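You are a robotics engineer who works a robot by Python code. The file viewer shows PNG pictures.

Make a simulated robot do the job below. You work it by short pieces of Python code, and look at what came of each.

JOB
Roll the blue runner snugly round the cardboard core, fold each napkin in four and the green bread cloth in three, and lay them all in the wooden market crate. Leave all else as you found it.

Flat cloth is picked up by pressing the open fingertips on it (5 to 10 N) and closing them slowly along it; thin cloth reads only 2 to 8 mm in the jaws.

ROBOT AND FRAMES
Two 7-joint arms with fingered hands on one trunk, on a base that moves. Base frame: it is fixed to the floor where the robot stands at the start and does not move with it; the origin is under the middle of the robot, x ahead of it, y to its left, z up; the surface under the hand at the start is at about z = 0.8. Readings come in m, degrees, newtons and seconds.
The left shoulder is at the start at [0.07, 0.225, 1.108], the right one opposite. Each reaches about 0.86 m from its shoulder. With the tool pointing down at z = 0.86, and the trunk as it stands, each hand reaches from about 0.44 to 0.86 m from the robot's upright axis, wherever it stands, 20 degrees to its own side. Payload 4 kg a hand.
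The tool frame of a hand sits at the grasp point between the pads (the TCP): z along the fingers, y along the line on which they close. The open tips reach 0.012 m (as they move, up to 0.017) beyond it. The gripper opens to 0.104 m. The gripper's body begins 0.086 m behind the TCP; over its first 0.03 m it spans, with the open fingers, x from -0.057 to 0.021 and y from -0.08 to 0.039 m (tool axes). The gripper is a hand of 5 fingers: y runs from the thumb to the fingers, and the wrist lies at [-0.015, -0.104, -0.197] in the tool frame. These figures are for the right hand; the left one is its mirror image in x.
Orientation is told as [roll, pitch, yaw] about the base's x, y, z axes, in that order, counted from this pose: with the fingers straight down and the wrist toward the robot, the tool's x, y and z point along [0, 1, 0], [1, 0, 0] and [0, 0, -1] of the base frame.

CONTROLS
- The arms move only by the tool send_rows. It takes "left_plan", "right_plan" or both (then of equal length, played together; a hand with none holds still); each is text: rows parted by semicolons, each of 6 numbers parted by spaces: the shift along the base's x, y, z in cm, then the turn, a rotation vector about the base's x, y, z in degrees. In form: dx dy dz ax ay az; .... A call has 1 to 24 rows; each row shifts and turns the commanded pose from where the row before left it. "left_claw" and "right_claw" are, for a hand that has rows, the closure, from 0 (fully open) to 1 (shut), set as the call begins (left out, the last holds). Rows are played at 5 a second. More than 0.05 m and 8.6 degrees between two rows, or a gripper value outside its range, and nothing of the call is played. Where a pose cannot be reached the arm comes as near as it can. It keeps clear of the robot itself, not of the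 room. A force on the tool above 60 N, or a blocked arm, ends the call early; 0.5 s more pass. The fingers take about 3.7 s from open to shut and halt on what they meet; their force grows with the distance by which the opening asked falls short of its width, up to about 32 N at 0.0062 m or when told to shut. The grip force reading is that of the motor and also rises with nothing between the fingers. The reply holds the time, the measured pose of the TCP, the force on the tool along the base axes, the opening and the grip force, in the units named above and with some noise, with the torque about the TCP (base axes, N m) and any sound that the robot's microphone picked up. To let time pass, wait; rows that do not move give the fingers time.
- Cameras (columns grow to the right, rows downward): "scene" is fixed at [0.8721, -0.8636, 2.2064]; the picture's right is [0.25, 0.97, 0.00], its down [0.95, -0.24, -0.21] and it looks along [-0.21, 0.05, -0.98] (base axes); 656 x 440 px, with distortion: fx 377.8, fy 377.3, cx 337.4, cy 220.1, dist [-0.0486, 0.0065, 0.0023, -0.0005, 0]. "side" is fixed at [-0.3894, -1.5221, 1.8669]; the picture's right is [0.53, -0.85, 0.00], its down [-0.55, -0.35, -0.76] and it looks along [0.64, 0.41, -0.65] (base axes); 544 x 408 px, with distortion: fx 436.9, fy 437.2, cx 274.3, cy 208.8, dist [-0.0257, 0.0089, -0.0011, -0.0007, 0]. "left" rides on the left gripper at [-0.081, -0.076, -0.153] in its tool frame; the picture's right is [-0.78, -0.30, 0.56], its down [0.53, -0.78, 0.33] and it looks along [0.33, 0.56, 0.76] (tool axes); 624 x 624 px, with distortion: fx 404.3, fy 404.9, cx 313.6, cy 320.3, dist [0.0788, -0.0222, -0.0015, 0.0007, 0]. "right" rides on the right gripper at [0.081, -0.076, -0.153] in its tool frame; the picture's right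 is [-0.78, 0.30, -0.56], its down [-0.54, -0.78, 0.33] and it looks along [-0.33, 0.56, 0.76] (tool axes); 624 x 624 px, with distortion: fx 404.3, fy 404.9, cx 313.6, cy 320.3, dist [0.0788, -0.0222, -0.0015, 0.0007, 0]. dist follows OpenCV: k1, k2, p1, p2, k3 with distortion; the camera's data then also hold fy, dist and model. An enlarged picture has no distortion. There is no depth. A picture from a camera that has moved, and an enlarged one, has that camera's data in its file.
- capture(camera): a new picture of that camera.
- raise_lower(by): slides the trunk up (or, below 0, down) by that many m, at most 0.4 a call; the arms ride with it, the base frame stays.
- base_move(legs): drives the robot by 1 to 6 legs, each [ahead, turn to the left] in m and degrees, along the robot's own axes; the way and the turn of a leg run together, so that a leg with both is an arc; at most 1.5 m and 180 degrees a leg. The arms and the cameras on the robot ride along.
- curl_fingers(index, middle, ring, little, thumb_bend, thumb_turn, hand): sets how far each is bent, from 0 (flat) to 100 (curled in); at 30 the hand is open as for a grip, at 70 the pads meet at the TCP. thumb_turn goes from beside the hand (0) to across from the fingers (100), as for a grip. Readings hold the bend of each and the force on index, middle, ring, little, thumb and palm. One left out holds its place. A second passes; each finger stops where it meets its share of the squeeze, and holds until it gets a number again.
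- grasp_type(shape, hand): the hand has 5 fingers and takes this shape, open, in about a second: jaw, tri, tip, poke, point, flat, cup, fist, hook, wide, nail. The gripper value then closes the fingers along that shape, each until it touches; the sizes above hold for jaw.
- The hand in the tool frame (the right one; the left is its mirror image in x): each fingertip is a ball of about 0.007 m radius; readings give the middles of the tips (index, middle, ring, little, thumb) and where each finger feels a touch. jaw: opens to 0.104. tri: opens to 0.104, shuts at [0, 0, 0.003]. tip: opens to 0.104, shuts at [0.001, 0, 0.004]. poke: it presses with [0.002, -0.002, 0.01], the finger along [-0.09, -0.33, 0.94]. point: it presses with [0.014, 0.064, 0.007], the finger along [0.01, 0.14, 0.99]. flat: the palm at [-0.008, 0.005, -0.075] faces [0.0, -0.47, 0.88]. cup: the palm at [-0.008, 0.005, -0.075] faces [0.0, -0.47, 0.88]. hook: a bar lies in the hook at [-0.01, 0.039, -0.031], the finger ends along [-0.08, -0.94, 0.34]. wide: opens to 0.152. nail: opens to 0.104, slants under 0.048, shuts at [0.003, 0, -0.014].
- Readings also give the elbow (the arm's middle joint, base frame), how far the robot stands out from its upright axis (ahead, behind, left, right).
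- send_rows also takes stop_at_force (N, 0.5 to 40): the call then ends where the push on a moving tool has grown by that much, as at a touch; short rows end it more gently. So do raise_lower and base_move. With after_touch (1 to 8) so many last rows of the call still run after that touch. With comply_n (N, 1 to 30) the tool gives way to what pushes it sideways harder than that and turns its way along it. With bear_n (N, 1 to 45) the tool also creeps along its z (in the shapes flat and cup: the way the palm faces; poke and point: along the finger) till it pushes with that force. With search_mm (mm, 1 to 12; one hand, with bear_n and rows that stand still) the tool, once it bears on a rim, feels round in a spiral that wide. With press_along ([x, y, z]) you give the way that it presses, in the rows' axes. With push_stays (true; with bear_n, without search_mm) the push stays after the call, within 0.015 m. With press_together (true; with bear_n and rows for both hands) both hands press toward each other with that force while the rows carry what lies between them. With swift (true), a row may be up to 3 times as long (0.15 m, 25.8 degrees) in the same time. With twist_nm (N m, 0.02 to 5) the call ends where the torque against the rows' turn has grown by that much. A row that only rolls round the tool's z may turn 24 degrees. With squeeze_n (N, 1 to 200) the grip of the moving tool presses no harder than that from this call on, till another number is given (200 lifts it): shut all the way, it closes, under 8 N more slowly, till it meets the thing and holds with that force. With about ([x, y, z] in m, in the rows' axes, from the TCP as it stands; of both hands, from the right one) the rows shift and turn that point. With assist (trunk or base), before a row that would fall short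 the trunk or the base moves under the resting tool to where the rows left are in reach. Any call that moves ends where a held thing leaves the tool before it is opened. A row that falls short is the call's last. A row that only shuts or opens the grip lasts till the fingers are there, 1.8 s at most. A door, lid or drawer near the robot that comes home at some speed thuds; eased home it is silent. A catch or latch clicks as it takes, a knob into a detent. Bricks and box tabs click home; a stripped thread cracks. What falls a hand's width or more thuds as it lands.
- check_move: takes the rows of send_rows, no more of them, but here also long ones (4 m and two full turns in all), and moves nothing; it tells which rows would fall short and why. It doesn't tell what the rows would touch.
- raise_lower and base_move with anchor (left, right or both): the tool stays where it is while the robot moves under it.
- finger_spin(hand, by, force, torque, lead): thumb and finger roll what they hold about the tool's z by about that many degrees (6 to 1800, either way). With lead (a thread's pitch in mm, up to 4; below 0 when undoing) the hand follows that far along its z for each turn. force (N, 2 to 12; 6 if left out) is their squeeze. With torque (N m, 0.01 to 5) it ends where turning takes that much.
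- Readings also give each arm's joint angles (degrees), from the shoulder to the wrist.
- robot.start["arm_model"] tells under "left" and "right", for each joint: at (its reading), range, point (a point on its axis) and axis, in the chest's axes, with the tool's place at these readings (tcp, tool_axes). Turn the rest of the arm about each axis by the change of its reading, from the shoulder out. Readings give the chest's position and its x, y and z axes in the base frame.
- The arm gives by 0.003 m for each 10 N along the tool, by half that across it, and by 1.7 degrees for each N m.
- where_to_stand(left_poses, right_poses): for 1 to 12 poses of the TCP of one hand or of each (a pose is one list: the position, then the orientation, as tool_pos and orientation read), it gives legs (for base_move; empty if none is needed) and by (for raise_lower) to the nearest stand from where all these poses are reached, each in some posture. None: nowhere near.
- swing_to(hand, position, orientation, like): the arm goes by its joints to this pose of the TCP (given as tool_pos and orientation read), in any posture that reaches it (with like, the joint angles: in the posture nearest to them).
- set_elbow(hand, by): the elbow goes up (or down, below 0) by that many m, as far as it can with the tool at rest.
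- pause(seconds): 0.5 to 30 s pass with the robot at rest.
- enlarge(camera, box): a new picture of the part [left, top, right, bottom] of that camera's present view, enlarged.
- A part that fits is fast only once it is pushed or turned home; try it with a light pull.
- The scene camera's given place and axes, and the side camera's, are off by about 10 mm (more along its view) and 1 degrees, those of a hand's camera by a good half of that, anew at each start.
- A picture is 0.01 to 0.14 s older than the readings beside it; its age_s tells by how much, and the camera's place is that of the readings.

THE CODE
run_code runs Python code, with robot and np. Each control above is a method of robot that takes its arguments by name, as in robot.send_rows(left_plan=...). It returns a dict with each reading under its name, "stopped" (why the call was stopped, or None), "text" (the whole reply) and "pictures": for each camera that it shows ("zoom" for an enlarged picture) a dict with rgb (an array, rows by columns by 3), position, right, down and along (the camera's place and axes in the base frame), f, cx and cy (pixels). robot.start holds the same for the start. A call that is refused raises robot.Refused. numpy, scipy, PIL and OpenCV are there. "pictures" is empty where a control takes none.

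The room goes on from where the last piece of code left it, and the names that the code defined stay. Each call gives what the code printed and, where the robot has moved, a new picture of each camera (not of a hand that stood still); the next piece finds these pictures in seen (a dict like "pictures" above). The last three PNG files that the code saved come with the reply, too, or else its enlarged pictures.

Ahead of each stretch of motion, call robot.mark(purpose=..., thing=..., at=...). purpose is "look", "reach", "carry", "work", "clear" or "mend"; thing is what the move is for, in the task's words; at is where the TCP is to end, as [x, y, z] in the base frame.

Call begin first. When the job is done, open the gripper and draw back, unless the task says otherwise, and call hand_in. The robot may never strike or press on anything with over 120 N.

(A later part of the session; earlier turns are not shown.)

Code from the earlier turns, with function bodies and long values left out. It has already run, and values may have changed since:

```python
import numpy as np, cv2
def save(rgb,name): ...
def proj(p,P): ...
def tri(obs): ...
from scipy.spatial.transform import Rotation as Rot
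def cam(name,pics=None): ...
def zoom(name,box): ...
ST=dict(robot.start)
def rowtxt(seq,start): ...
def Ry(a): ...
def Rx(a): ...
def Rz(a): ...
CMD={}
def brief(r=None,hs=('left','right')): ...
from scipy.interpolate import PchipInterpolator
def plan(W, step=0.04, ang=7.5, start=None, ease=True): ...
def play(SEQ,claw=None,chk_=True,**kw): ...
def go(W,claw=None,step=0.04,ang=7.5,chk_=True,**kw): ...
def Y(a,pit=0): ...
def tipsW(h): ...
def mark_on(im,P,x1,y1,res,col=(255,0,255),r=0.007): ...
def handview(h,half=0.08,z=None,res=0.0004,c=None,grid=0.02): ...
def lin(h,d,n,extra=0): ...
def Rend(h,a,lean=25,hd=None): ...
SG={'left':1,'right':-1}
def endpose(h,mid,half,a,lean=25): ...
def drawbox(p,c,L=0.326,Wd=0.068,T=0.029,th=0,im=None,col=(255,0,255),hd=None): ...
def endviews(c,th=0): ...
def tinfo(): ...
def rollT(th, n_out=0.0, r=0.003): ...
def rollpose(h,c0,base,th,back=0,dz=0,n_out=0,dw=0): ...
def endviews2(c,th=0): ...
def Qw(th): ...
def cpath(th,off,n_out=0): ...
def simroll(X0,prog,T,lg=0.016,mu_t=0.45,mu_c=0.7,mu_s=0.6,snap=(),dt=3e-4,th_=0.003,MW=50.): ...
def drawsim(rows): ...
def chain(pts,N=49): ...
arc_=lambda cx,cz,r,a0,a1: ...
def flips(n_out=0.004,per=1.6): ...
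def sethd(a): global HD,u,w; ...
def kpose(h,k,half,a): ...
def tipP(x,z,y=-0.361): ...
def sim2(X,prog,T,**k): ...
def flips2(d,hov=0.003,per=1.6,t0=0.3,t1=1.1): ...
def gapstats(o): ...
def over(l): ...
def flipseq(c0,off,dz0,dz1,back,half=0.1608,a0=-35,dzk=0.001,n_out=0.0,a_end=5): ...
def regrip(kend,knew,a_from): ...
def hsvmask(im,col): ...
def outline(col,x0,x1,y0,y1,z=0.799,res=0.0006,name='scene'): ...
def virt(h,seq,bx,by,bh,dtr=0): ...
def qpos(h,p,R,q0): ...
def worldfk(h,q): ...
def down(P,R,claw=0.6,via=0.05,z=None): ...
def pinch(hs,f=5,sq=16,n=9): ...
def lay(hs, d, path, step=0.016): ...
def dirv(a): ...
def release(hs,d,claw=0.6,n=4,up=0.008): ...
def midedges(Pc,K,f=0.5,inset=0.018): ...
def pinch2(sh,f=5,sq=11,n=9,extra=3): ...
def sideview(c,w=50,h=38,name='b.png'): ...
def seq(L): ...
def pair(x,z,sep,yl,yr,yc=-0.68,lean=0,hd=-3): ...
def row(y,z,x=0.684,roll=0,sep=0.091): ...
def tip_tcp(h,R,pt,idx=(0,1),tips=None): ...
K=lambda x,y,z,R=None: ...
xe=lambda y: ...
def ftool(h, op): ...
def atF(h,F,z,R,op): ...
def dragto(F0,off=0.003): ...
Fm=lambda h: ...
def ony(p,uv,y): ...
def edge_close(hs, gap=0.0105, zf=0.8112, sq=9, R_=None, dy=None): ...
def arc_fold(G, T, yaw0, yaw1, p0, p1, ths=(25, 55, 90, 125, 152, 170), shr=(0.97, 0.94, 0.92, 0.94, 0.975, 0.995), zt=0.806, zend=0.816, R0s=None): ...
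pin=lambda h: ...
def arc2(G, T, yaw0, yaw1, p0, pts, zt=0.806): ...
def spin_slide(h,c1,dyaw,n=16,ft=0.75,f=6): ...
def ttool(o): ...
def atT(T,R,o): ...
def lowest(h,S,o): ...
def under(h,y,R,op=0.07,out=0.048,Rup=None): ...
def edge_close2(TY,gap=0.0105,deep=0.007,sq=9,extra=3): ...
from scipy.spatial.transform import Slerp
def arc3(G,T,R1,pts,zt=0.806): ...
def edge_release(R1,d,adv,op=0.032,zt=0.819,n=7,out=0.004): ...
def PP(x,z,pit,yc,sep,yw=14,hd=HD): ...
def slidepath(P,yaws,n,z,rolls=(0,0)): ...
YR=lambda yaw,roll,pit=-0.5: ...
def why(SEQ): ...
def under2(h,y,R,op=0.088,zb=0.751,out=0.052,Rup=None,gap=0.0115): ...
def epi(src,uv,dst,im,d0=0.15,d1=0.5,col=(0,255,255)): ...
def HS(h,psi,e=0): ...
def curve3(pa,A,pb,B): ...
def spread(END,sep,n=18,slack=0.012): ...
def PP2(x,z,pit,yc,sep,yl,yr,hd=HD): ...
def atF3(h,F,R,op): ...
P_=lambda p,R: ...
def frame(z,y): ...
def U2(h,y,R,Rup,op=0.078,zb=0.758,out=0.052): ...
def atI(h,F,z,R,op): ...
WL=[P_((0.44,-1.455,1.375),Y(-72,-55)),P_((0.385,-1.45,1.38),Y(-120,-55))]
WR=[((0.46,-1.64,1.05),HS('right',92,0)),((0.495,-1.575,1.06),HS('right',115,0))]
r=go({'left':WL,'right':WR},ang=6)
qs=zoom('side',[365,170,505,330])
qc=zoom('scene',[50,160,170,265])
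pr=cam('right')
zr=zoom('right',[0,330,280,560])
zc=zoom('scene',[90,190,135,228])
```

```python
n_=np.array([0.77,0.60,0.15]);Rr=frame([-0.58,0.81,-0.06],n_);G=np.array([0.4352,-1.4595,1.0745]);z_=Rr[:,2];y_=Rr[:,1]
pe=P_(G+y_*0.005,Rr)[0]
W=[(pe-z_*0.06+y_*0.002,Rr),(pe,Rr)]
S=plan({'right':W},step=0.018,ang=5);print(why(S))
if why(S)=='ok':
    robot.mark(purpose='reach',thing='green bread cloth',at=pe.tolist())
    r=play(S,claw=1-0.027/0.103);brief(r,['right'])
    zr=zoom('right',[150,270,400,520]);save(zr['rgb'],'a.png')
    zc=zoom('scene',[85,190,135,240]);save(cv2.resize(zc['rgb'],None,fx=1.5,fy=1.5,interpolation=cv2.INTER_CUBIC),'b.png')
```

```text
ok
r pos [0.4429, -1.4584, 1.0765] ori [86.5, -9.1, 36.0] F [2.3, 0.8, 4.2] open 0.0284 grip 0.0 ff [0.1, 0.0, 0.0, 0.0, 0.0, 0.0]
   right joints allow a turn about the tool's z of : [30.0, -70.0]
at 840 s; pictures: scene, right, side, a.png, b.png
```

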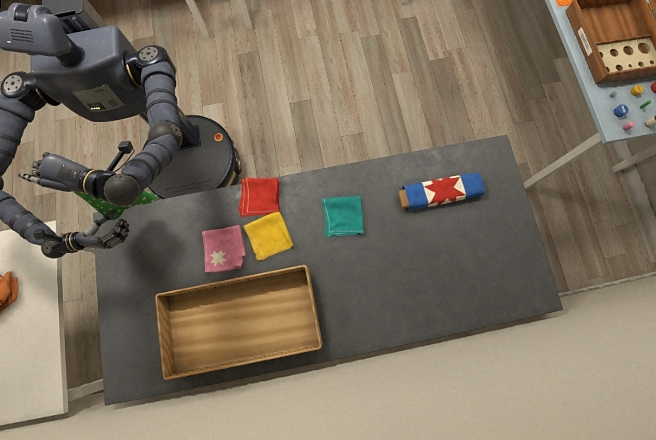

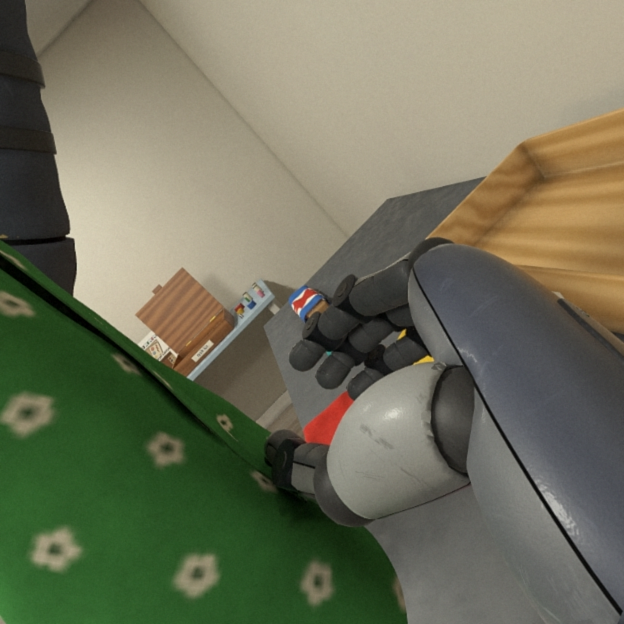

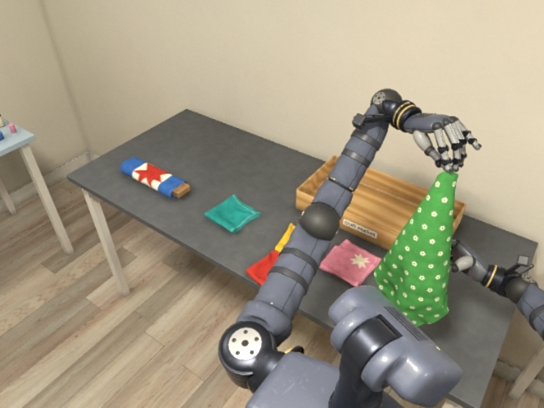

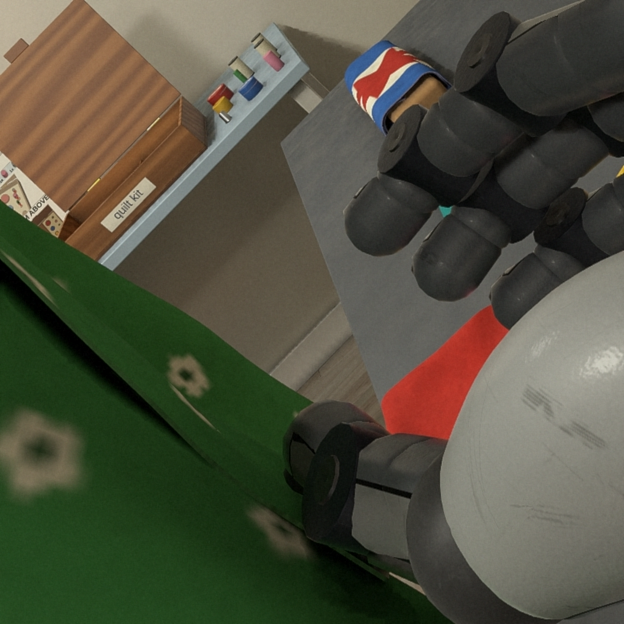

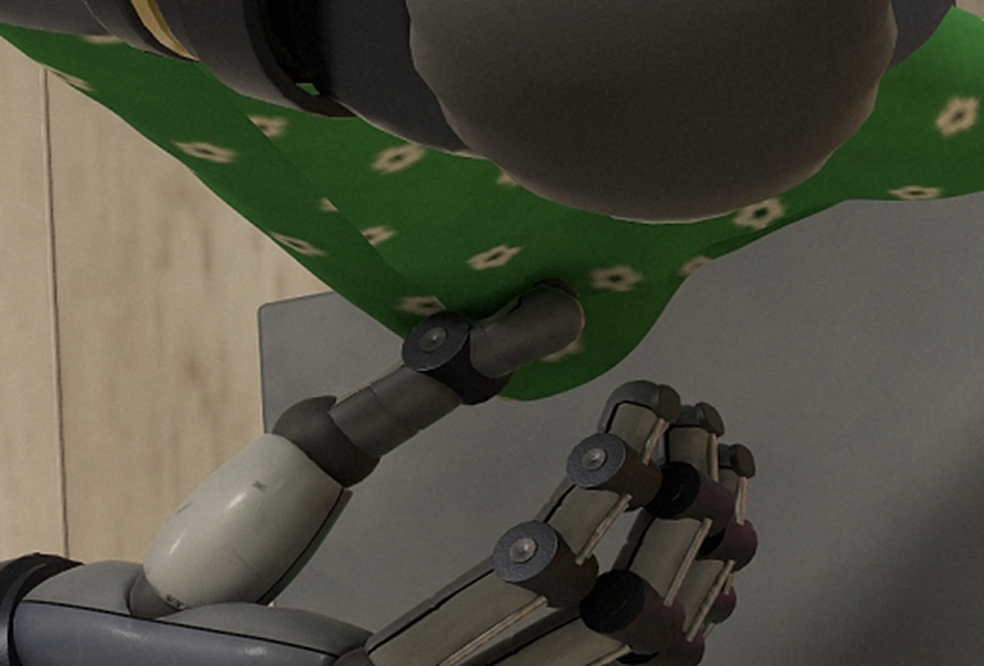

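```python
print(tipsW('right').round(4))
print(curve3(zr,[[0,250],[100,345],[170,425],[215,465],[300,525],[400,580]],zc,np.array([[210,70],[270,135],[335,210],[400,275],[450,335],[510,400]])/1.5).round(4))
print('flower',tri([(zr,[188,373]),(zc,np.array([615,278])/1.5)]))
print('flower',tri([(zr,[188,373]),(zc,np.array([492,257])/1.5)]))
print('thumb in scene',proj(zc,tipsW('right')[[0,1,4]])*1.5,'in hand',proj(zr,tipsW('right')[[0,1,4]]))
```

```text
[[ 0.4567 -1.4434  1.0858]
 [ 0.4598 -1.4423  1.0685]
 [ 0.464  -1.445   1.0523]
 [ 0.4757 -1.4544  1.0383]
 [ 0.4237 -1.4686  1.0731]]
[[ 0.4149 -1.4732  1.1332  0.    ]
 [ 0.4147 -1.4787  1.1146  0.0001]
 [ 0.4135 -1.4836  1.1004  0.0002]
 [ 0.4136 -1.486   1.0924  0.0002]
 [ 0.4155 -1.4897  1.0783  0.    ]
 [ 0.419  -1.4931  1.0625  0.0001]]
flower (array([ 0.4162, -1.4429,  1.0881]), [0.007464294116467335, 0.007464294116467369])
flower (array([ 0.4151, -1.4629,  1.0972]), [0.000278275364586925, 0.00027827536458692356])
thumb in scene [[626.1225 413.3111]
 [673.9448 440.8731]
 [532.0373 321.2704]] in hand [[387.6194 200.2991]
 [460.7695 245.7194]
 [338.6683 435.0572]]
at 840 s; pictures: none, as the robot has not moved
```

```python
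R2=frame([-0.77,0.63,-0.06],[0.63,0.77,0.12])
T1=np.array([0.468,-1.512,1.075])
W=[atT([0.452,-1.478,1.074],Rr,0.028),atT(T1,R2,0.028)]
S=plan({'right':W},step=0.02,ang=5);print(why(S))
if why(S)=='ok':
    robot.mark(purpose='mend',thing='green bread cloth',at=W[-1][0].tolist())
    r=play(S);brief(r,['right']);robot.pause(seconds=0.8)
    zr=zoom('right',[100,270,400,570]);save(cv2.resize(zr['rgb'],None,fx=1.5,fy=1.5,interpolation=cv2.INTER_CUBIC),'a.png')
    zc=zoom('scene',[85,190,135,240]);save(cv2.resize(zc['rgb'],None,fx=1.5,fy=1.5,interpolation=cv2.INTER_CUBIC),'b.png')
```

```text
ok
r pos [0.4841, -1.4973, 1.0781] ori [86.6, -6.7, 51.1] F [1.6, 0.1, 4.1] open 0.0284 grip 0.1 ff [0.0, 0.0, 0.0, 0.0, 0.1, 0.1]
   right joints allow a turn about the tool's z of : [10.0, 0.0]
at 844 s; pictures: scene, right, side, a.png, b.png
```

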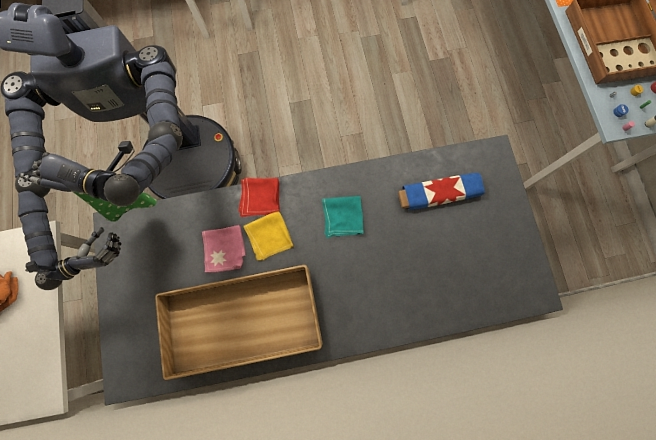

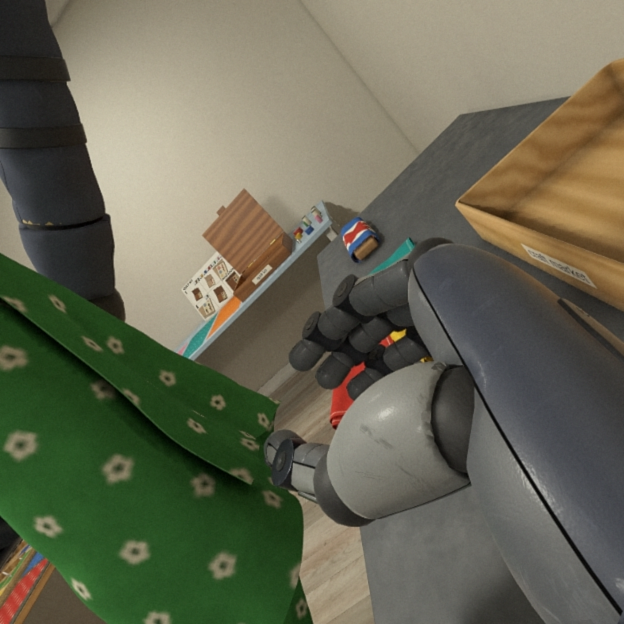

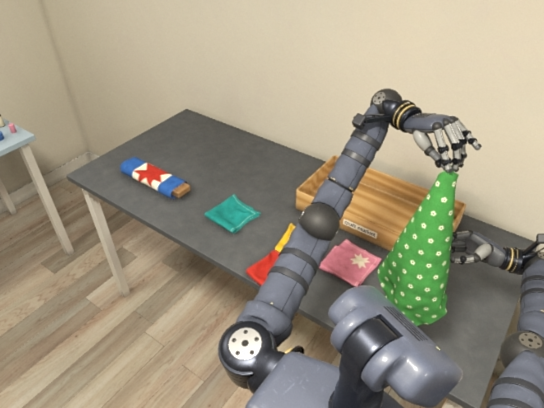

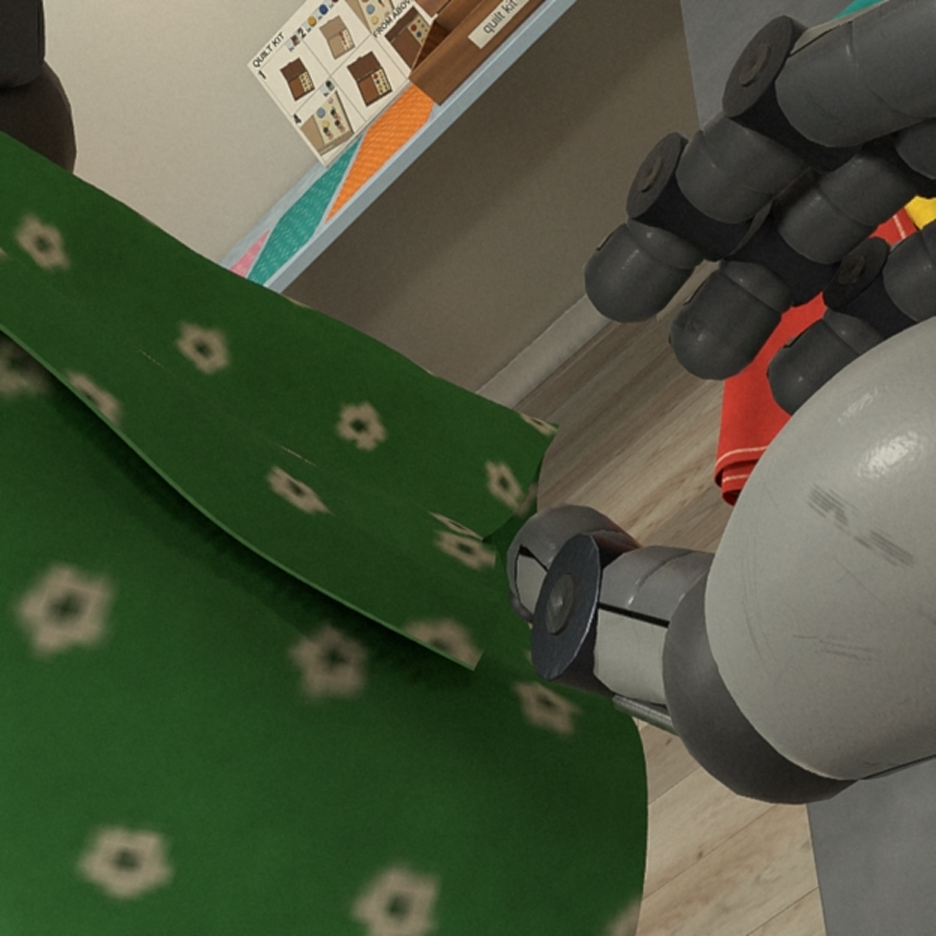

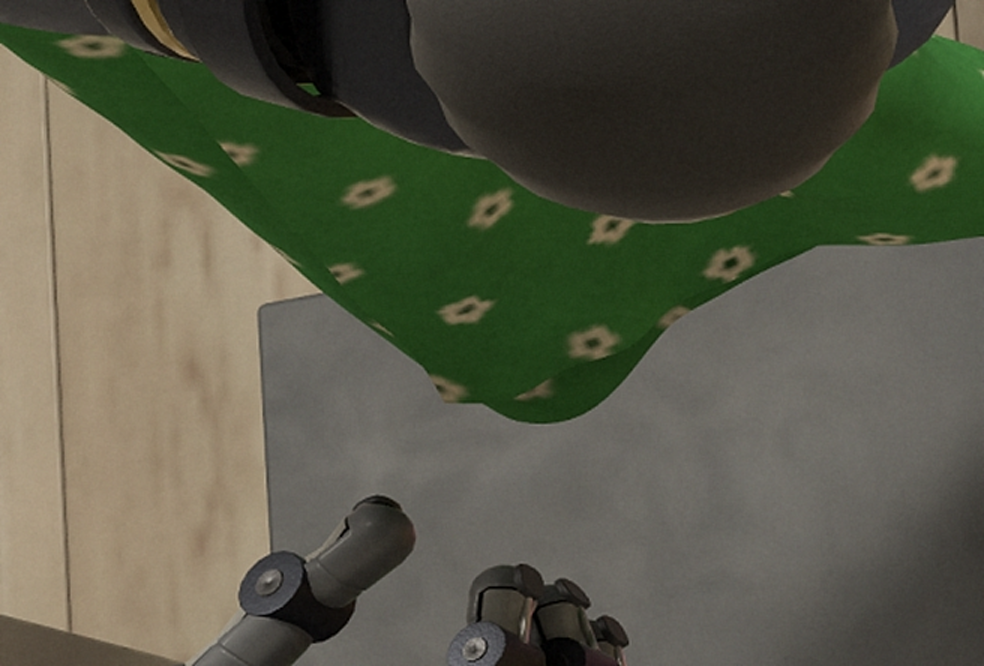

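```python
print('tips in scene',proj(zc,tipsW('right')[[0,1,4]])*1.5,'in hand',proj(zr,tipsW('right')[[0,1,4]])*1.5)
o=np.array([16,-2])
print('corner',tri([(zr,np.array([475,670])/1.5),(zc,(np.array([445,402])-o)/1.5)]))
print(curve3(zr,np.array([[0,325],[100,415],[200,510],[300,580],[400,630],[475,670]])/1.5,zc,(np.array([[130,45],[220,150],[330,268],[380,325],[425,365],[445,402]])-o)/1.5).round(4))
for a,b in (([295,490],[465,310]),([462,548],[593,343]),([95,395],[345,272]),([360,425],[490,210]),([203,347],[368,192]),([505,485],[728,263]),([360,425],[610,228]),([545,707],[535,392]),([330,660],[380,328])):
    X,e=tri([(zr,np.array(a)/1.5),(zc,(np.array(b)-o)/1.5)]);print(a,b,X.round(4),round(e[0],4))
print(zr['position'])
```

```text
tips in scene [[491.9421 601.338 ]
 [542.9324 622.81  ]
 [363.7753 542.4544]] in hand [[641.8093 256.5162]
 [733.5394 313.6488]
 [579.8967 551.2066]]
corner (array([ 0.4348, -1.4991,  1.065 ]), [0.0002552832703434518, 0.00025528327034370383])
[[ 0.4226 -1.4785  1.1467  0.0001]
 [ 0.4237 -1.4838  1.1281  0.0002]
 [ 0.4243 -1.4898  1.1092  0.0001]
 [ 0.4268 -1.4935  1.092   0.    ]
 [ 0.4311 -1.4957  1.0762  0.0001]
 [ 0.4348 -1.4991  1.065   0.0005]]
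[295, 490] [465, 310] [ 0.4257 -1.4746  1.0964] 0.0001
[462, 548] [593, 343] [ 0.4284 -1.464   1.0641] 0.0004
[95, 395] [345, 272] [ 0.4237 -1.4809  1.1303] 0.0001
[360, 425] [490, 210] [ 0.4176 -1.4574  1.0969] 0.014
[203, 347] [368, 192] [ 0.4182 -1.4661  1.1277] 0.0133
[505, 485] [728, 263] [ 0.4193 -1.4318  1.0547] 0.0056
[360, 425] [610, 228] [ 0.4164 -1.4407  1.0879] 0.0052
[545, 707] [535, 392] [ 0.4297 -1.489   1.0454] 0.0004
[330, 660] [380, 328] [ 0.4217 -1.5003  1.0832] 0.002
[ 0.5447 -1.6485  1.1523]
at 844 s; pictures: none, as the robot has not moved
```

```python
R3=frame([-0.5,0.865,0.0],[0.865,0.5,0.1]);op=0.038
W=[atT([0.452,-1.503,1.038],Slerp([0,1],Rot.from_matrix([R2,R3]))(0.7).as_matrix(),op),atT([0.403,-1.488,1.033],R3,op)]
S=plan({'right':W},step=0.014,ang=4);print(why(S))
def lookR(box=(100,270,400,570),bs=(85,185,135,235)):
    global zr,zc
    zr=zoom('right',list(box));save(cv2.resize(zr['rgb'],None,fx=1.5,fy=1.5,interpolation=cv2.INTER_CUBIC),'a.png')
    zc=zoom('scene',list(bs));save(cv2.resize(zc['rgb'],None,fx=1.5,fy=1.5,interpolation=cv2.INTER_CUBIC),'b.png')
if why(S)=='ok':
    robot.mark(purpose='mend',thing='green bread cloth',at=W[-1][0].tolist())
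    r=play(S,claw=1-op/0.103);brief(r,['right']);lookR()
```

```text
ok
r pos [0.4274, -1.4774, 1.0368] ori [90.1, -5.7, 30.1] F [1.5, 0.9, 3.5] open 0.0383 grip 0.1 ff [0.0, 0.0, 0.0, 0.0, 0.1, 0.1]
   right joints allow a turn about the tool's z of : [30.0, -80.0]
at 846 s; pictures: scene, right, side, a.png, b.png
```

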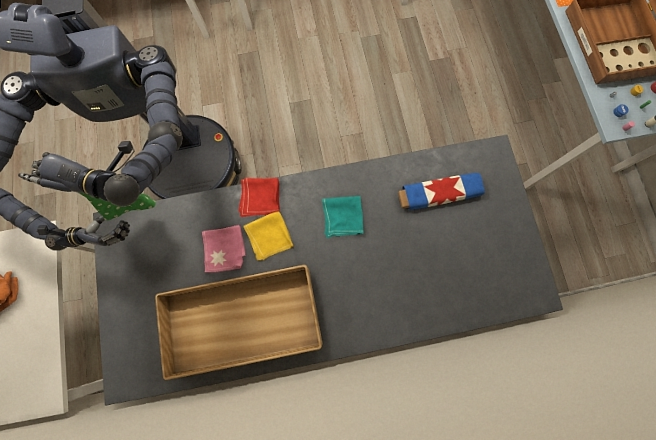

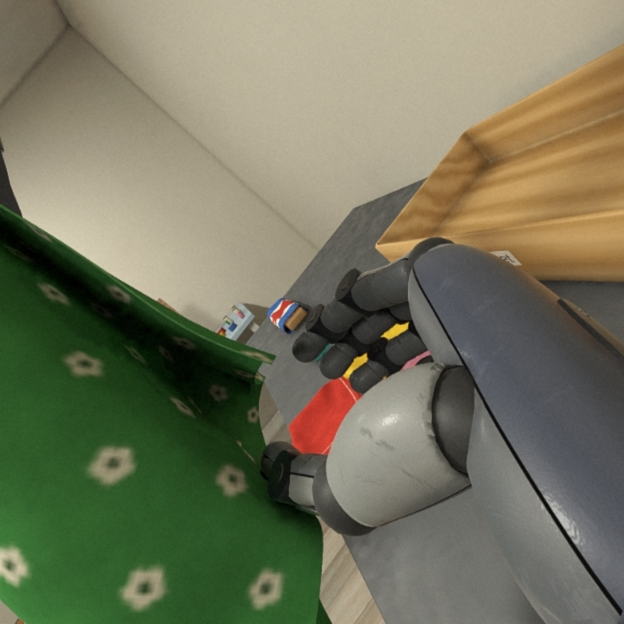

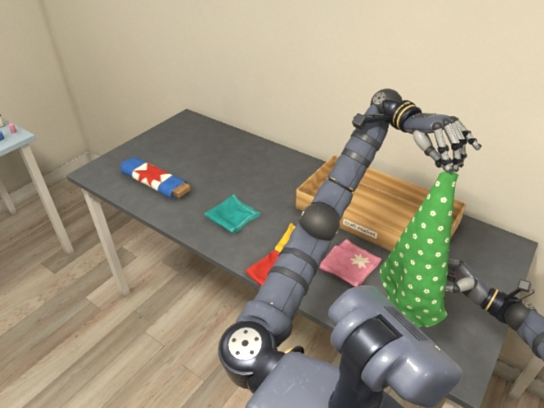

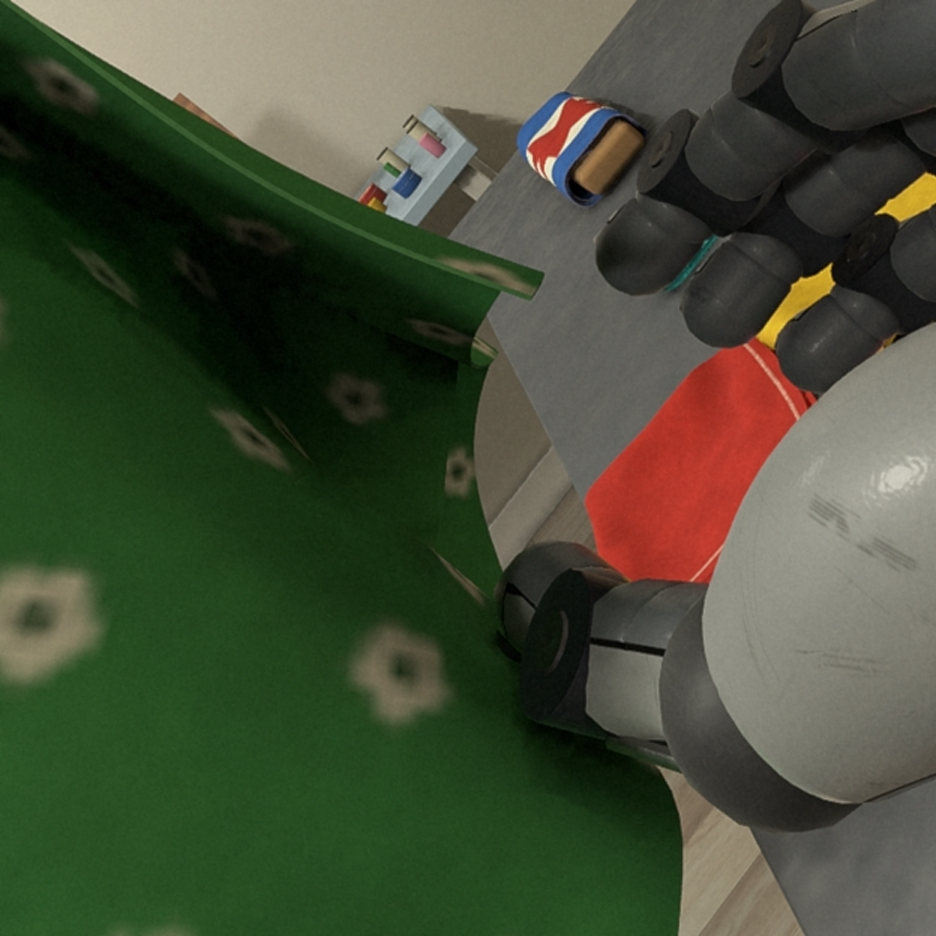

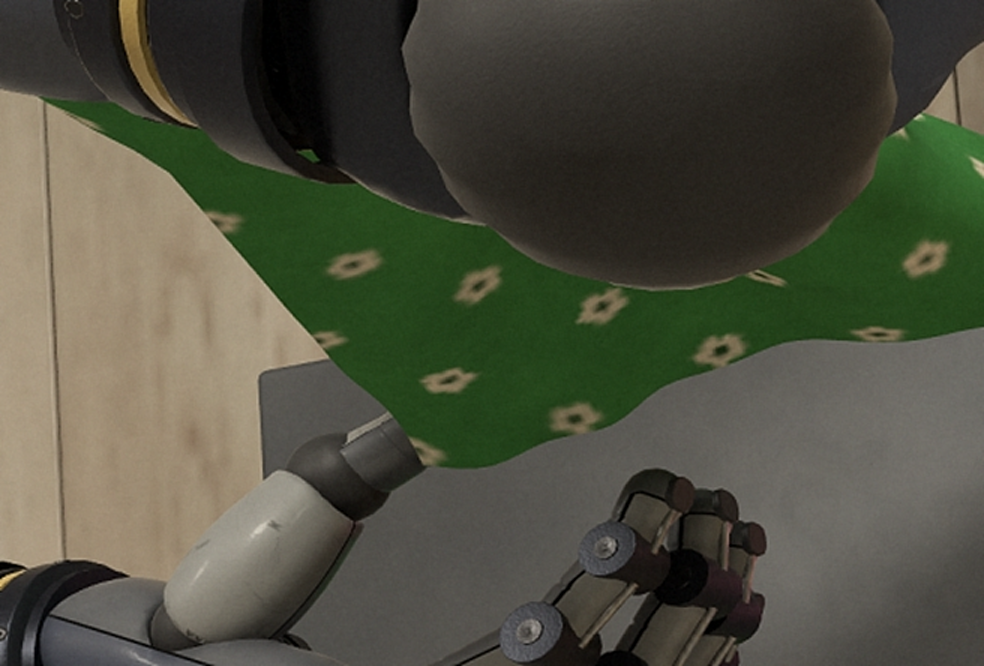

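```python
o=np.array([16,-2])
C,e=tri([(zr,np.array([543,275])/1.5),(zc,(np.array([425,466])-o)/1.5)]);print(C,e)
for a,b in (([490,275],[425,455]),([440,332],[575,418]),([258,235],[447,380]),([62,85],[322,340])):
    X,e=tri([(zr,np.array(a)/1.5),(zc,(np.array(b)-o)/1.5)]);print(a,b,X.round(4),round(e[0],4))
print(curve3(zr,np.array([[100,60],[250,150],[400,225],[543,275]])/1.5,zc,(np.array([[170,175],[240,255],[330,358],[385,405],[425,466]])-o)/1.5).round(4))
print(tipsW('right').round(4))
```

```text
[ 0.4326 -1.5037  1.0654] [0.00017437551988347242, 0.00017437551988351254]
[490, 275] [425, 455] [ 0.4301 -1.5014  1.0693] 0.0014
[440, 332] [575, 418] [ 0.4228 -1.4709  1.0613] 0.0054
[258, 235] [447, 380] [ 0.419  -1.4836  1.0897] 0.0035
[62, 85] [322, 340] [ 0.4176 -1.4933  1.1178] 0.0003
[[ 0.4222 -1.4924  1.1164  0.    ]
 [ 0.4241 -1.4957  1.0984  0.0001]
 [ 0.4274 -1.4998  1.0809  0.0001]
 [ 0.4325 -1.5038  1.0655  0.0001]]
[[ 0.4467 -1.4611  1.0453]
 [ 0.4489 -1.4596  1.0288]
 [ 0.4514 -1.4616  1.0116]
 [ 0.463  -1.4715  0.9967]
 [ 0.4034 -1.4885  1.034 ]]
at 846 s; pictures: none, as the robot has not moved
```

```python
G=np.array([0.4245,-1.4835,1.0775]);R4=frame([-0.45,0.89,0.0],[0.89,0.45,0.12])
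W=[atT([0.400,-1.490,1.056],R3,0.038),atT([0.401,-1.492,1.0745],R4,0.038)]
robot.mark(purpose='reach',thing='green bread cloth',at=G.tolist())
r=go({'right':W},step=0.014)
im0=zoom('right',[150,270,400,520])['rgb'];save(im0,'a.png')
print(tipsW('right').round(4),pin('right'))
```

```text
[[ 0.4467 -1.4684  1.0874]
 [ 0.4493 -1.4669  1.0709]
 [ 0.4519 -1.4689  1.0538]
 [ 0.4632 -1.4793  1.039 ]
 [ 0.402  -1.4931  1.0751]] [ 0.423  -1.4807  1.0782]
at 848 s; pictures: scene, right, side, a.png
```

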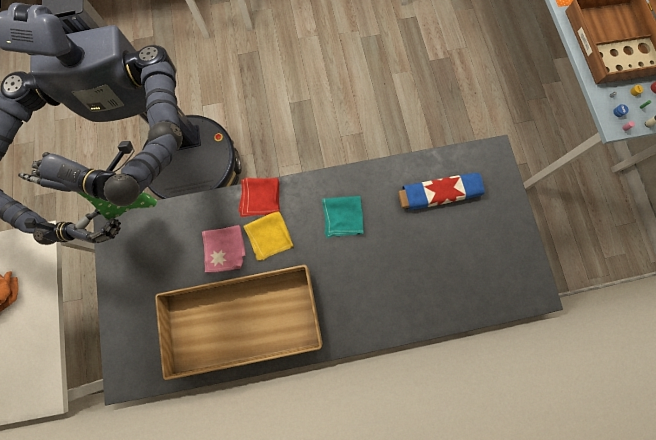

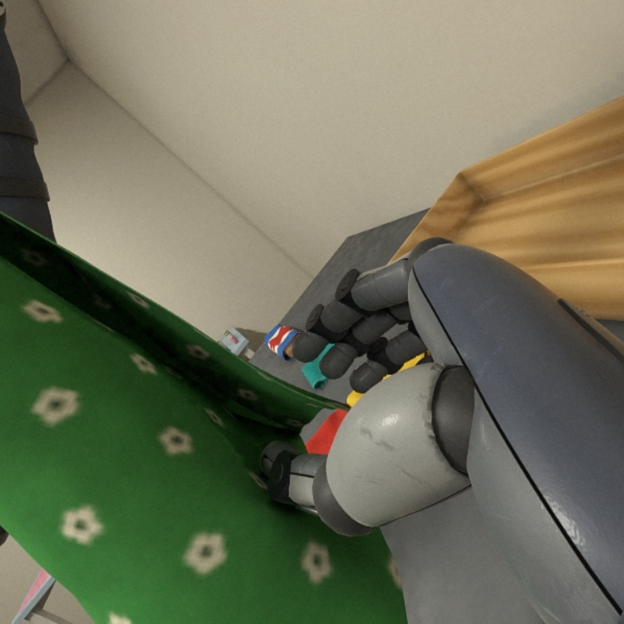

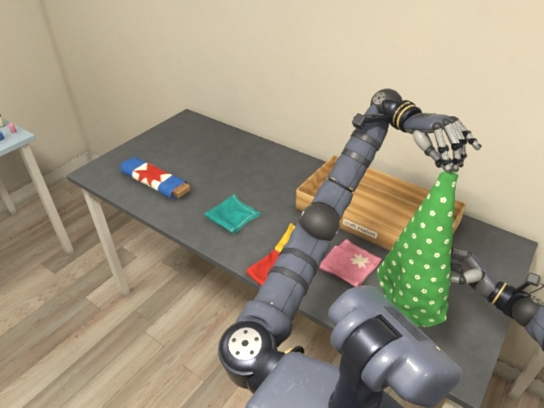

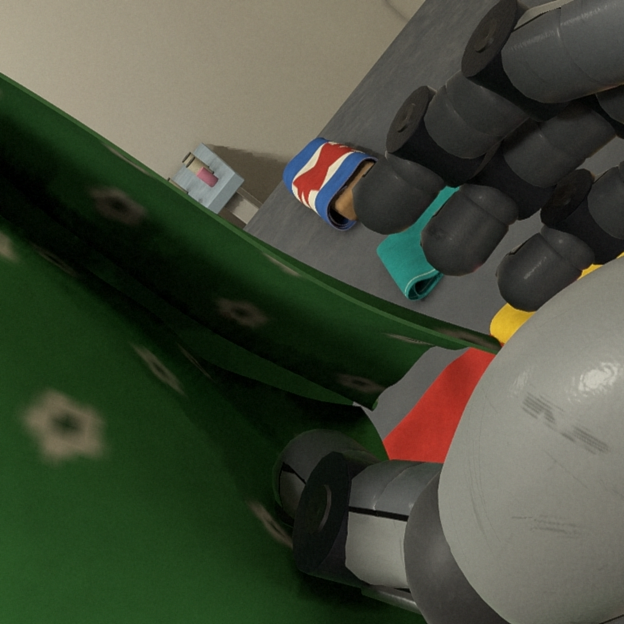

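```python
r=play({'right':lin('right',G-pin('right')+[0.001,0,0],5,4)},claw=1.0,chk_=False,squeeze_n=9);brief(r,['right'])
print(np.linalg.norm(pin('left')-pin('right')),pin('left'),pin('right'))
lookR((150,270,400,520))
```

```text
r pos [0.4284, -1.486, 1.0778] ori [90.1, -6.8, 26.8] F [2.1, 1.2, 5.9] open 0.0 grip 8.8 ff [0.1, 0.0, 0.1, 0.0, 0.0, 0.0]
   left_mean force : [2.15, 1.61, -2.11]
   right_mean force : [2.11, 1.33, 5.73]
   right joints allow a turn about the tool's z of : [30.0, -100.0]
0.30502619781133655 [ 0.3832 -1.4486  1.3777] [ 0.4248 -1.4833  1.0776]
at 853 s; pictures: scene, right, side, a.png, b.png
```

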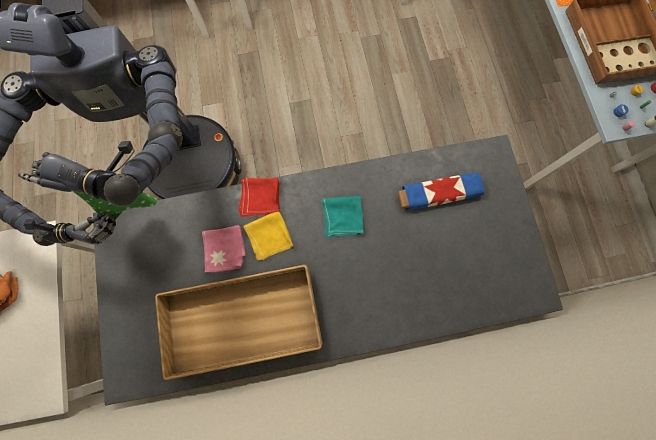

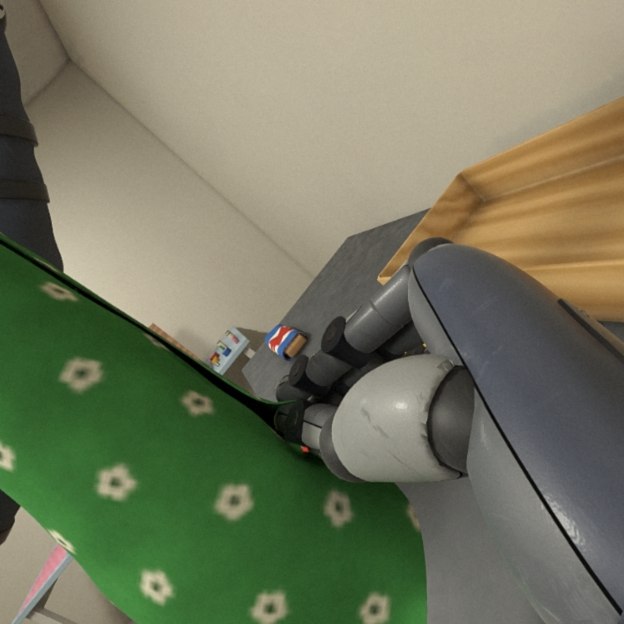

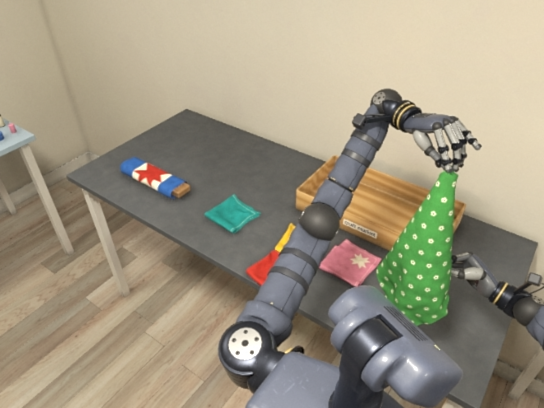

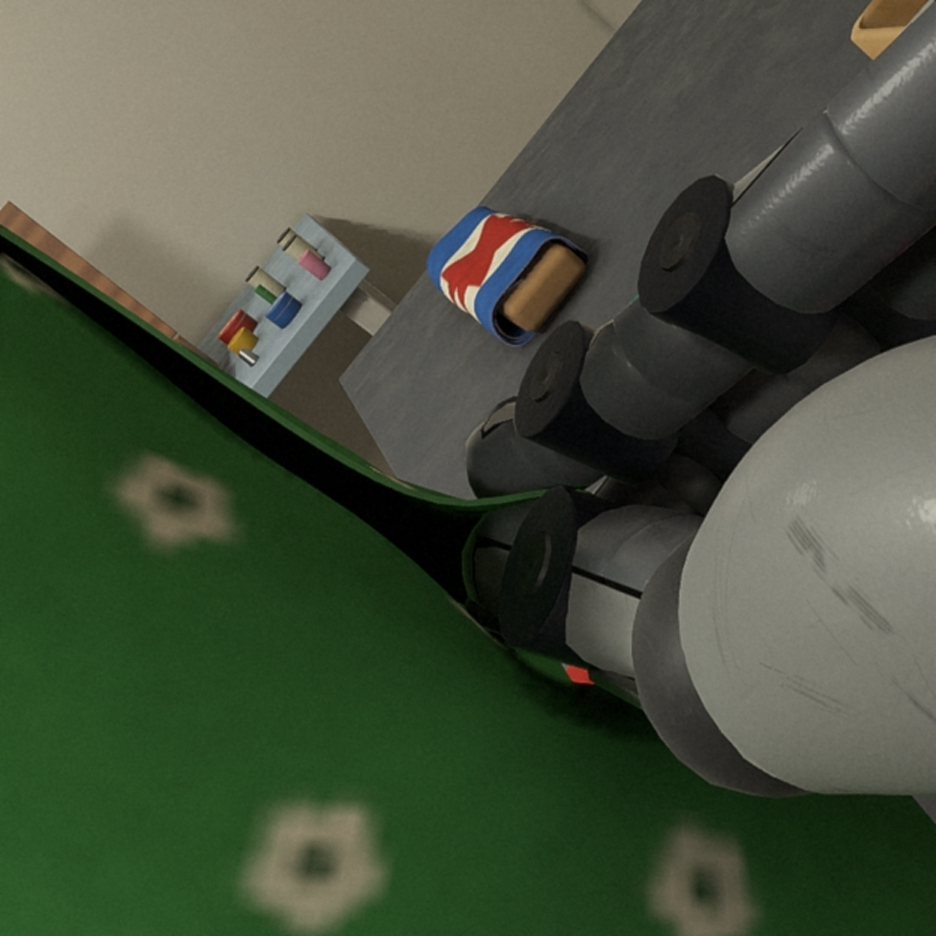

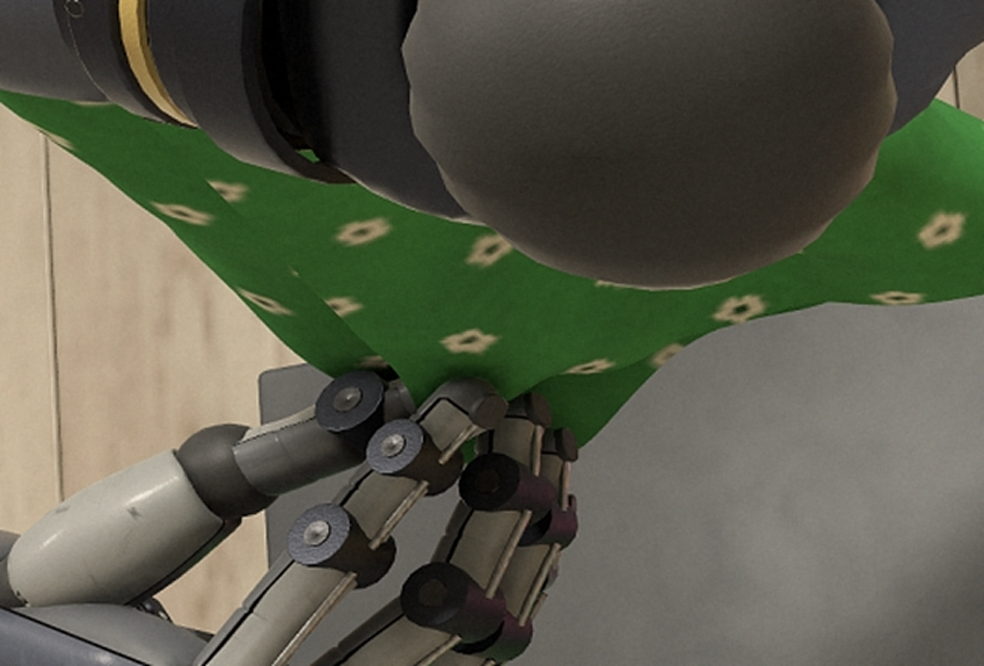

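```python
for h in SG:
    m=robot.start['arm_model'][h]
    print(h,ST[h+'_joint angles'])
    J=m['joints'] if isinstance(m,dict) and 'joints' in m else m
    print(m)
```

```text
left [101.1, 9.0, -22.4, 38.3, 133.2, -100.9, -42.7]
{'at': [81.7, 26.87, -62.25, 96.93, 51.08, -96.86, 57.37], 'range': [[-66.0, 170.0], [-23.0, 147.0], [-147.0, 147.0], [2.0, 144.0], [-164.0, 164.0], [-115.0, 115.0], [-172.0, 172.0]], 'point': [[0.0698, 0.1551, 0.0001], [0.0698, 0.2251, 0.0001], [0.1572, 0.2698, -0.0127], [0.3704, 0.3585, -0.0343], [0.424, 0.2824, 0.0054], [0.4984, 0.1057, 0.093], [0.5315, 0.1057, 0.0491]], 'axis': [[0.0, -1.0, 0.0001], [0.1441, 0.0001, 0.9896], [-0.8827, -0.452, 0.1286], [0.0808, -0.4155, -0.906], [-0.353, 0.8381, -0.4158], [-0.6745, -0.536, -0.5077], [-0.6016, 0.0004, 0.7988]], 'slides': [False, False, False, False, False, False, False], 'tcp': [0.6028, 0.0908, -0.1043], 'tool_axes': [[0.0033, 1.0, 0.002], [1.0, -0.0033, -0.0003], [-0.0003, 0.002, -1.0]]}
right [87.0, 38.9, -97.7, 85.7, 17.6, 38.9, 153.5]
{'at': [59.13, 61.13, -42.6, 116.07, -121.44, 87.28, -137.23], 'range': [[-66.0, 170.0], [-23.0, 147.0], [-147.0, 147.0], [2.0, 144.0], [-164.0, 164.0], [-115.0, 115.0], [-172.0, 172.0]], 'point': [[0.0698, -0.1549, 0.0001], [0.0698, -0.2249, 0.0001], [0.1108, -0.3116, -0.0244], [0.2243, -0.5074, -0.0751], [0.3005, -0.4529, -0.0366], [0.4299, -0.3099, 0.0484], [0.463, -0.3099, 0.0044]], 'axis': [[0.0, -1.0, 0.0001], [-0.513, -0.0001, -0.8584], [0.4145, -0.8757, -0.2476], [-0.2061, -0.3554, 0.9117], [0.6141, 0.6785, 0.4033], [-0.5425, 0.7339, -0.4087], [0.6017, 0.0001, -0.7987]], 'slides': [False, False, False, False, False, False, False], 'tcp': [0.5343, -0.2949, -0.1489], 'tool_axes': [[-0.0003, 1.0, -0.0001], [1.0, 0.0003, -0.0001], [-0.0001, -0.0001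, -1.0]]}
at 853 s; pictures: none, as the robot has not moved
```

```python
RF=Y(0,-90)
HR=lambda hd,dn,ro:Rz(hd)@Ry(dn)@Rx(ro)@RF
print(np.degrees(Rot.from_matrix(HR(-120,35,0)@CMD['left'][1].T).magnitude()),np.degrees(Rot.from_matrix(HR(117,0,83)@CMD['right'][1].T).magnitude()))
def kp(K,n):
    K=np.array(K,float);f=PchipInterpolator(K[:,0],K[:,1:]);return [P_(v[:3],HR(*v[3:])) for v in f(np.linspace(0,1,n+1)[1:])]
def short(h,S):
    r=robot.check_move(**{h+'_plan':rowtxt(S,CMD[h])});b=[l for l in r['text'].split('\n') if 'fall short' in l]
    return b[0].split('fall short: ')[1][:150] if b else 'ok'
p0=pin('left')
import itertools
for pm,hd,dn in itertools.product([(0.45,-1.40,1.27),(0.50,-1.42,1.22),(0.42,-1.45,1.2)],(-35,-55,-75),(-10,10,30)):
    K=[[0,*p0,-120,35,0],[0.25,*pm,hd,dn,70],[0.8,*pm,hd,dn,310],[1,0.55,-1.35,1.27,-17,47,360]]
    print(pm,hd,dn,short('left',kp(K,24)))
```

```text
9.010710741364034e-15 0.22576692346347374
(0.45, -1.4, 1.27) -35 -10 row 21, 22, 23, 24 (row 21: joint 3, 7 at its end (1 is at the shoulder); short by 0.014 m and 11.0 degrees; another posture of the arm reaches the la
(0.45, -1.4, 1.27) -35 10 row 20, 21, 22, 23, 24 (row 20: joint 3, 7 at its end (1 is at the shoulder); short by 0.004 m and 9.0 degrees; another posture of the arm reaches the
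(0.45, -1.4, 1.27) -35 30 row 14, 15, 16, 17, 18, 19, 20, 21, 22, 23, 24 (row 14: joint 7 at its end (1 is at the shoulder); short by 0.001 m and 10.0 degrees; another posture 
(0.45, -1.4, 1.27) -55 -10 row 22, 23, 24 (row 22: joint 3, 7 at its end (1 is at the shoulder); short by 0.026 m and 20.0 degrees; another posture of the arm reaches the last p
(0.45, -1.4, 1.27) -55 10 row 13, 14, 15, 16, 17, 18, 19, 20, 21, 22, 23, 24 (row 13: joint 7 at its end (1 is at the shoulder); short by 0.001 m and 17.0 degrees; another post
(0.45, -1.4, 1.27) -55 30 row 13, 14, 15, 16, 17, 18, 19, 20, 21, 22, 23, 24 (row 13: joint 6, 7 at its end (1 is at the shoulder); short by 0.003 m and 21.0 degrees; another p
(0.45, -1.4, 1.27) -75 -10 row 11, 12, 13, 14, 15, 16, 17, 18, 19, 20, 21 (row 11: joint 6, 7 at its end (1 is at the shoulder); short by 0.001 m and 12.0 degrees; another postu
(0.45, -1.4, 1.27) -75 10 row 11, 12, 13, 14, 15, 16, 17, 18, 19, 20, 21, 22, 23, 24 (row 11: joint 6, 7 at its end (1 is at the shoulder); short by 0.002 m and 8.0 degrees; an
(0.45, -1.4, 1.27) -75 30 row 11, 12, 13, 14, 15, 16, 17, 18, 19, 20, 21, 22, 23, 24 (row 11: joint 6, 7 at its end (1 is at the shoulder); short by 0.003 m and 17.0 degrees; a
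(0.5, -1.42, 1.22) -35 -10 row 21, 22, 23, 24 (row 21: joint 3, 7 at its end (1 is at the shoulder); short by 0.01 m and 9.0 degrees; another posture of the arm reaches the last
(0.5, -1.42, 1.22) -35 10 row 20, 21, 22, 23, 24 (row 20: joint 3, 7 at its end (1 is at the shoulder); short by 0.003 m and 5.0 degrees; another posture of the arm reaches the
(0.5, -1.42, 1.22) -35 30 row 14, 15, 16, 17, 18, 19, 20, 21, 22, 23, 24 (row 14: joint 7 at its end (1 is at the shoulder); short by 0.001 m and 13.0 degrees; another posture 
(0.5, -1.42, 1.22) -55 -10 row 12, 13, 14, 22, 23, 24 (row 12: joint 7 at its end (1 is at the shoulder); short by 0.0 m and 14.0 degrees; another posture of the arm reaches the
(0.5, -1.42, 1.22) -55 10 row 12, 13, 14, 15, 16, 17, 18, 19, 20, 21, 22, 23, 24 (row 12: joint 7 at its end (1 is at the shoulder); short by 0.0 m and 7.0 degrees; another pos
(0.5, -1.42, 1.22) -55 30 row 12, 13, 14, 15, 16, 17, 18, 19, 20, 21, 22, 23, 24 (row 12: joint 7 at its end (1 is at the shoulder); short by 0.001 m and 11.0 degrees; another 
(0.5, -1.42, 1.22) -75 -10 row 10, 11, 12, 13, 14, 15, 16, 17, 18, 19 (row 10: joint 6, 7 at its end (1 is at the shoulder); short by 0.002 m and 9.0 degrees; another posture of
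(0.5, -1.42, 1.22) -75 10 row 10, 11, 12, 13, 14, 15, 16, 17, 18, 19, 20 (row 10: joint 6, 7 at its end (1 is at the shoulder); short by 0.001 m and 3.0 degrees; another postur
(0.5, -1.42, 1.22) -75 30 row 10, 11, 12, 13, 14, 15, 16, 17, 18, 19, 20, 21, 22, 23, 24 (row 10: joint 6, 7 at its end (1 is at the shoulder); short by 0.003 m and 9.0 degrees
(0.42, -1.45, 1.2) -35 -10 row 21, 22, 23, 24 (row 21: joint 3, 7 at its end (1 is at the shoulder); short by 0.014 m and 8.0 degrees; another posture of the arm reaches the las
(0.42, -1.45, 1.2) -35 10 row 21, 22, 23, 24 (row 21: joint 3, 7 at its end (1 is at the shoulder); short by 0.024 m and 10.0 degrees; another posture of the arm reaches the la
(0.42, -1.45, 1.2) -35 30 row 16, 17, 18, 19, 20, 21, 22, 23, 24 (row 16: joint 7 at its end (1 is at the shoulder); short by 0.002 m and 17.0 degrees; another posture of the a
(0.42, -1.45, 1.2) -55 -10 row 21, 22, 23, 24 (row 21: joint 3, 7 at its end (1 is at the shoulder); short by 0.008 m and 5.0 degrees; another posture of the arm reaches the las
(0.42, -1.45, 1.2) -55 10 row 21, 22, 23, 24 (row 21: joint 3, 7 at its end (1 is at the shoulder); short by 0.026 m and 12.0 degrees; another posture of the arm reaches the la
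(0.42, -1.45, 1.2) -55 30 row 13, 14, 15, 16, 17, 18, 19, 20, 21, 22, 23, 24 (row 13: joint 7 at its end (1 is at the shoulder); short by 0.001 m and 4.0 degrees; another postu
(0.42, -1.45, 1.2) -75 -10 row 11, 12, 13, 14, 15, 16, 17, 18, 19, 20, 21 (row 11: joint 7 at its end (1 is at the shoulder); short by 0.001 m and 9.0 degrees; another posture o
(0.42, -1.45, 1.2) -75 10 row 12, 13, 14, 15, 16, 17, 18, 19, 20, 21, 22, 23, 24 (row 12: joint 7 at its end (1 is at the shoulder); short by 0.001 m and 19.0 degrees; another 
(0.42, -1.45, 1.2) -75 30 row 12, 13, 14, 15, 16, 17, 18, 19, 20, 21, 22, 23, 24 (row 12: joint 6, 7 at its end (1 is at the shoulder); short by 0.001 m and 17.0 degrees; anoth
at 853 s; pictures: scene, side
```

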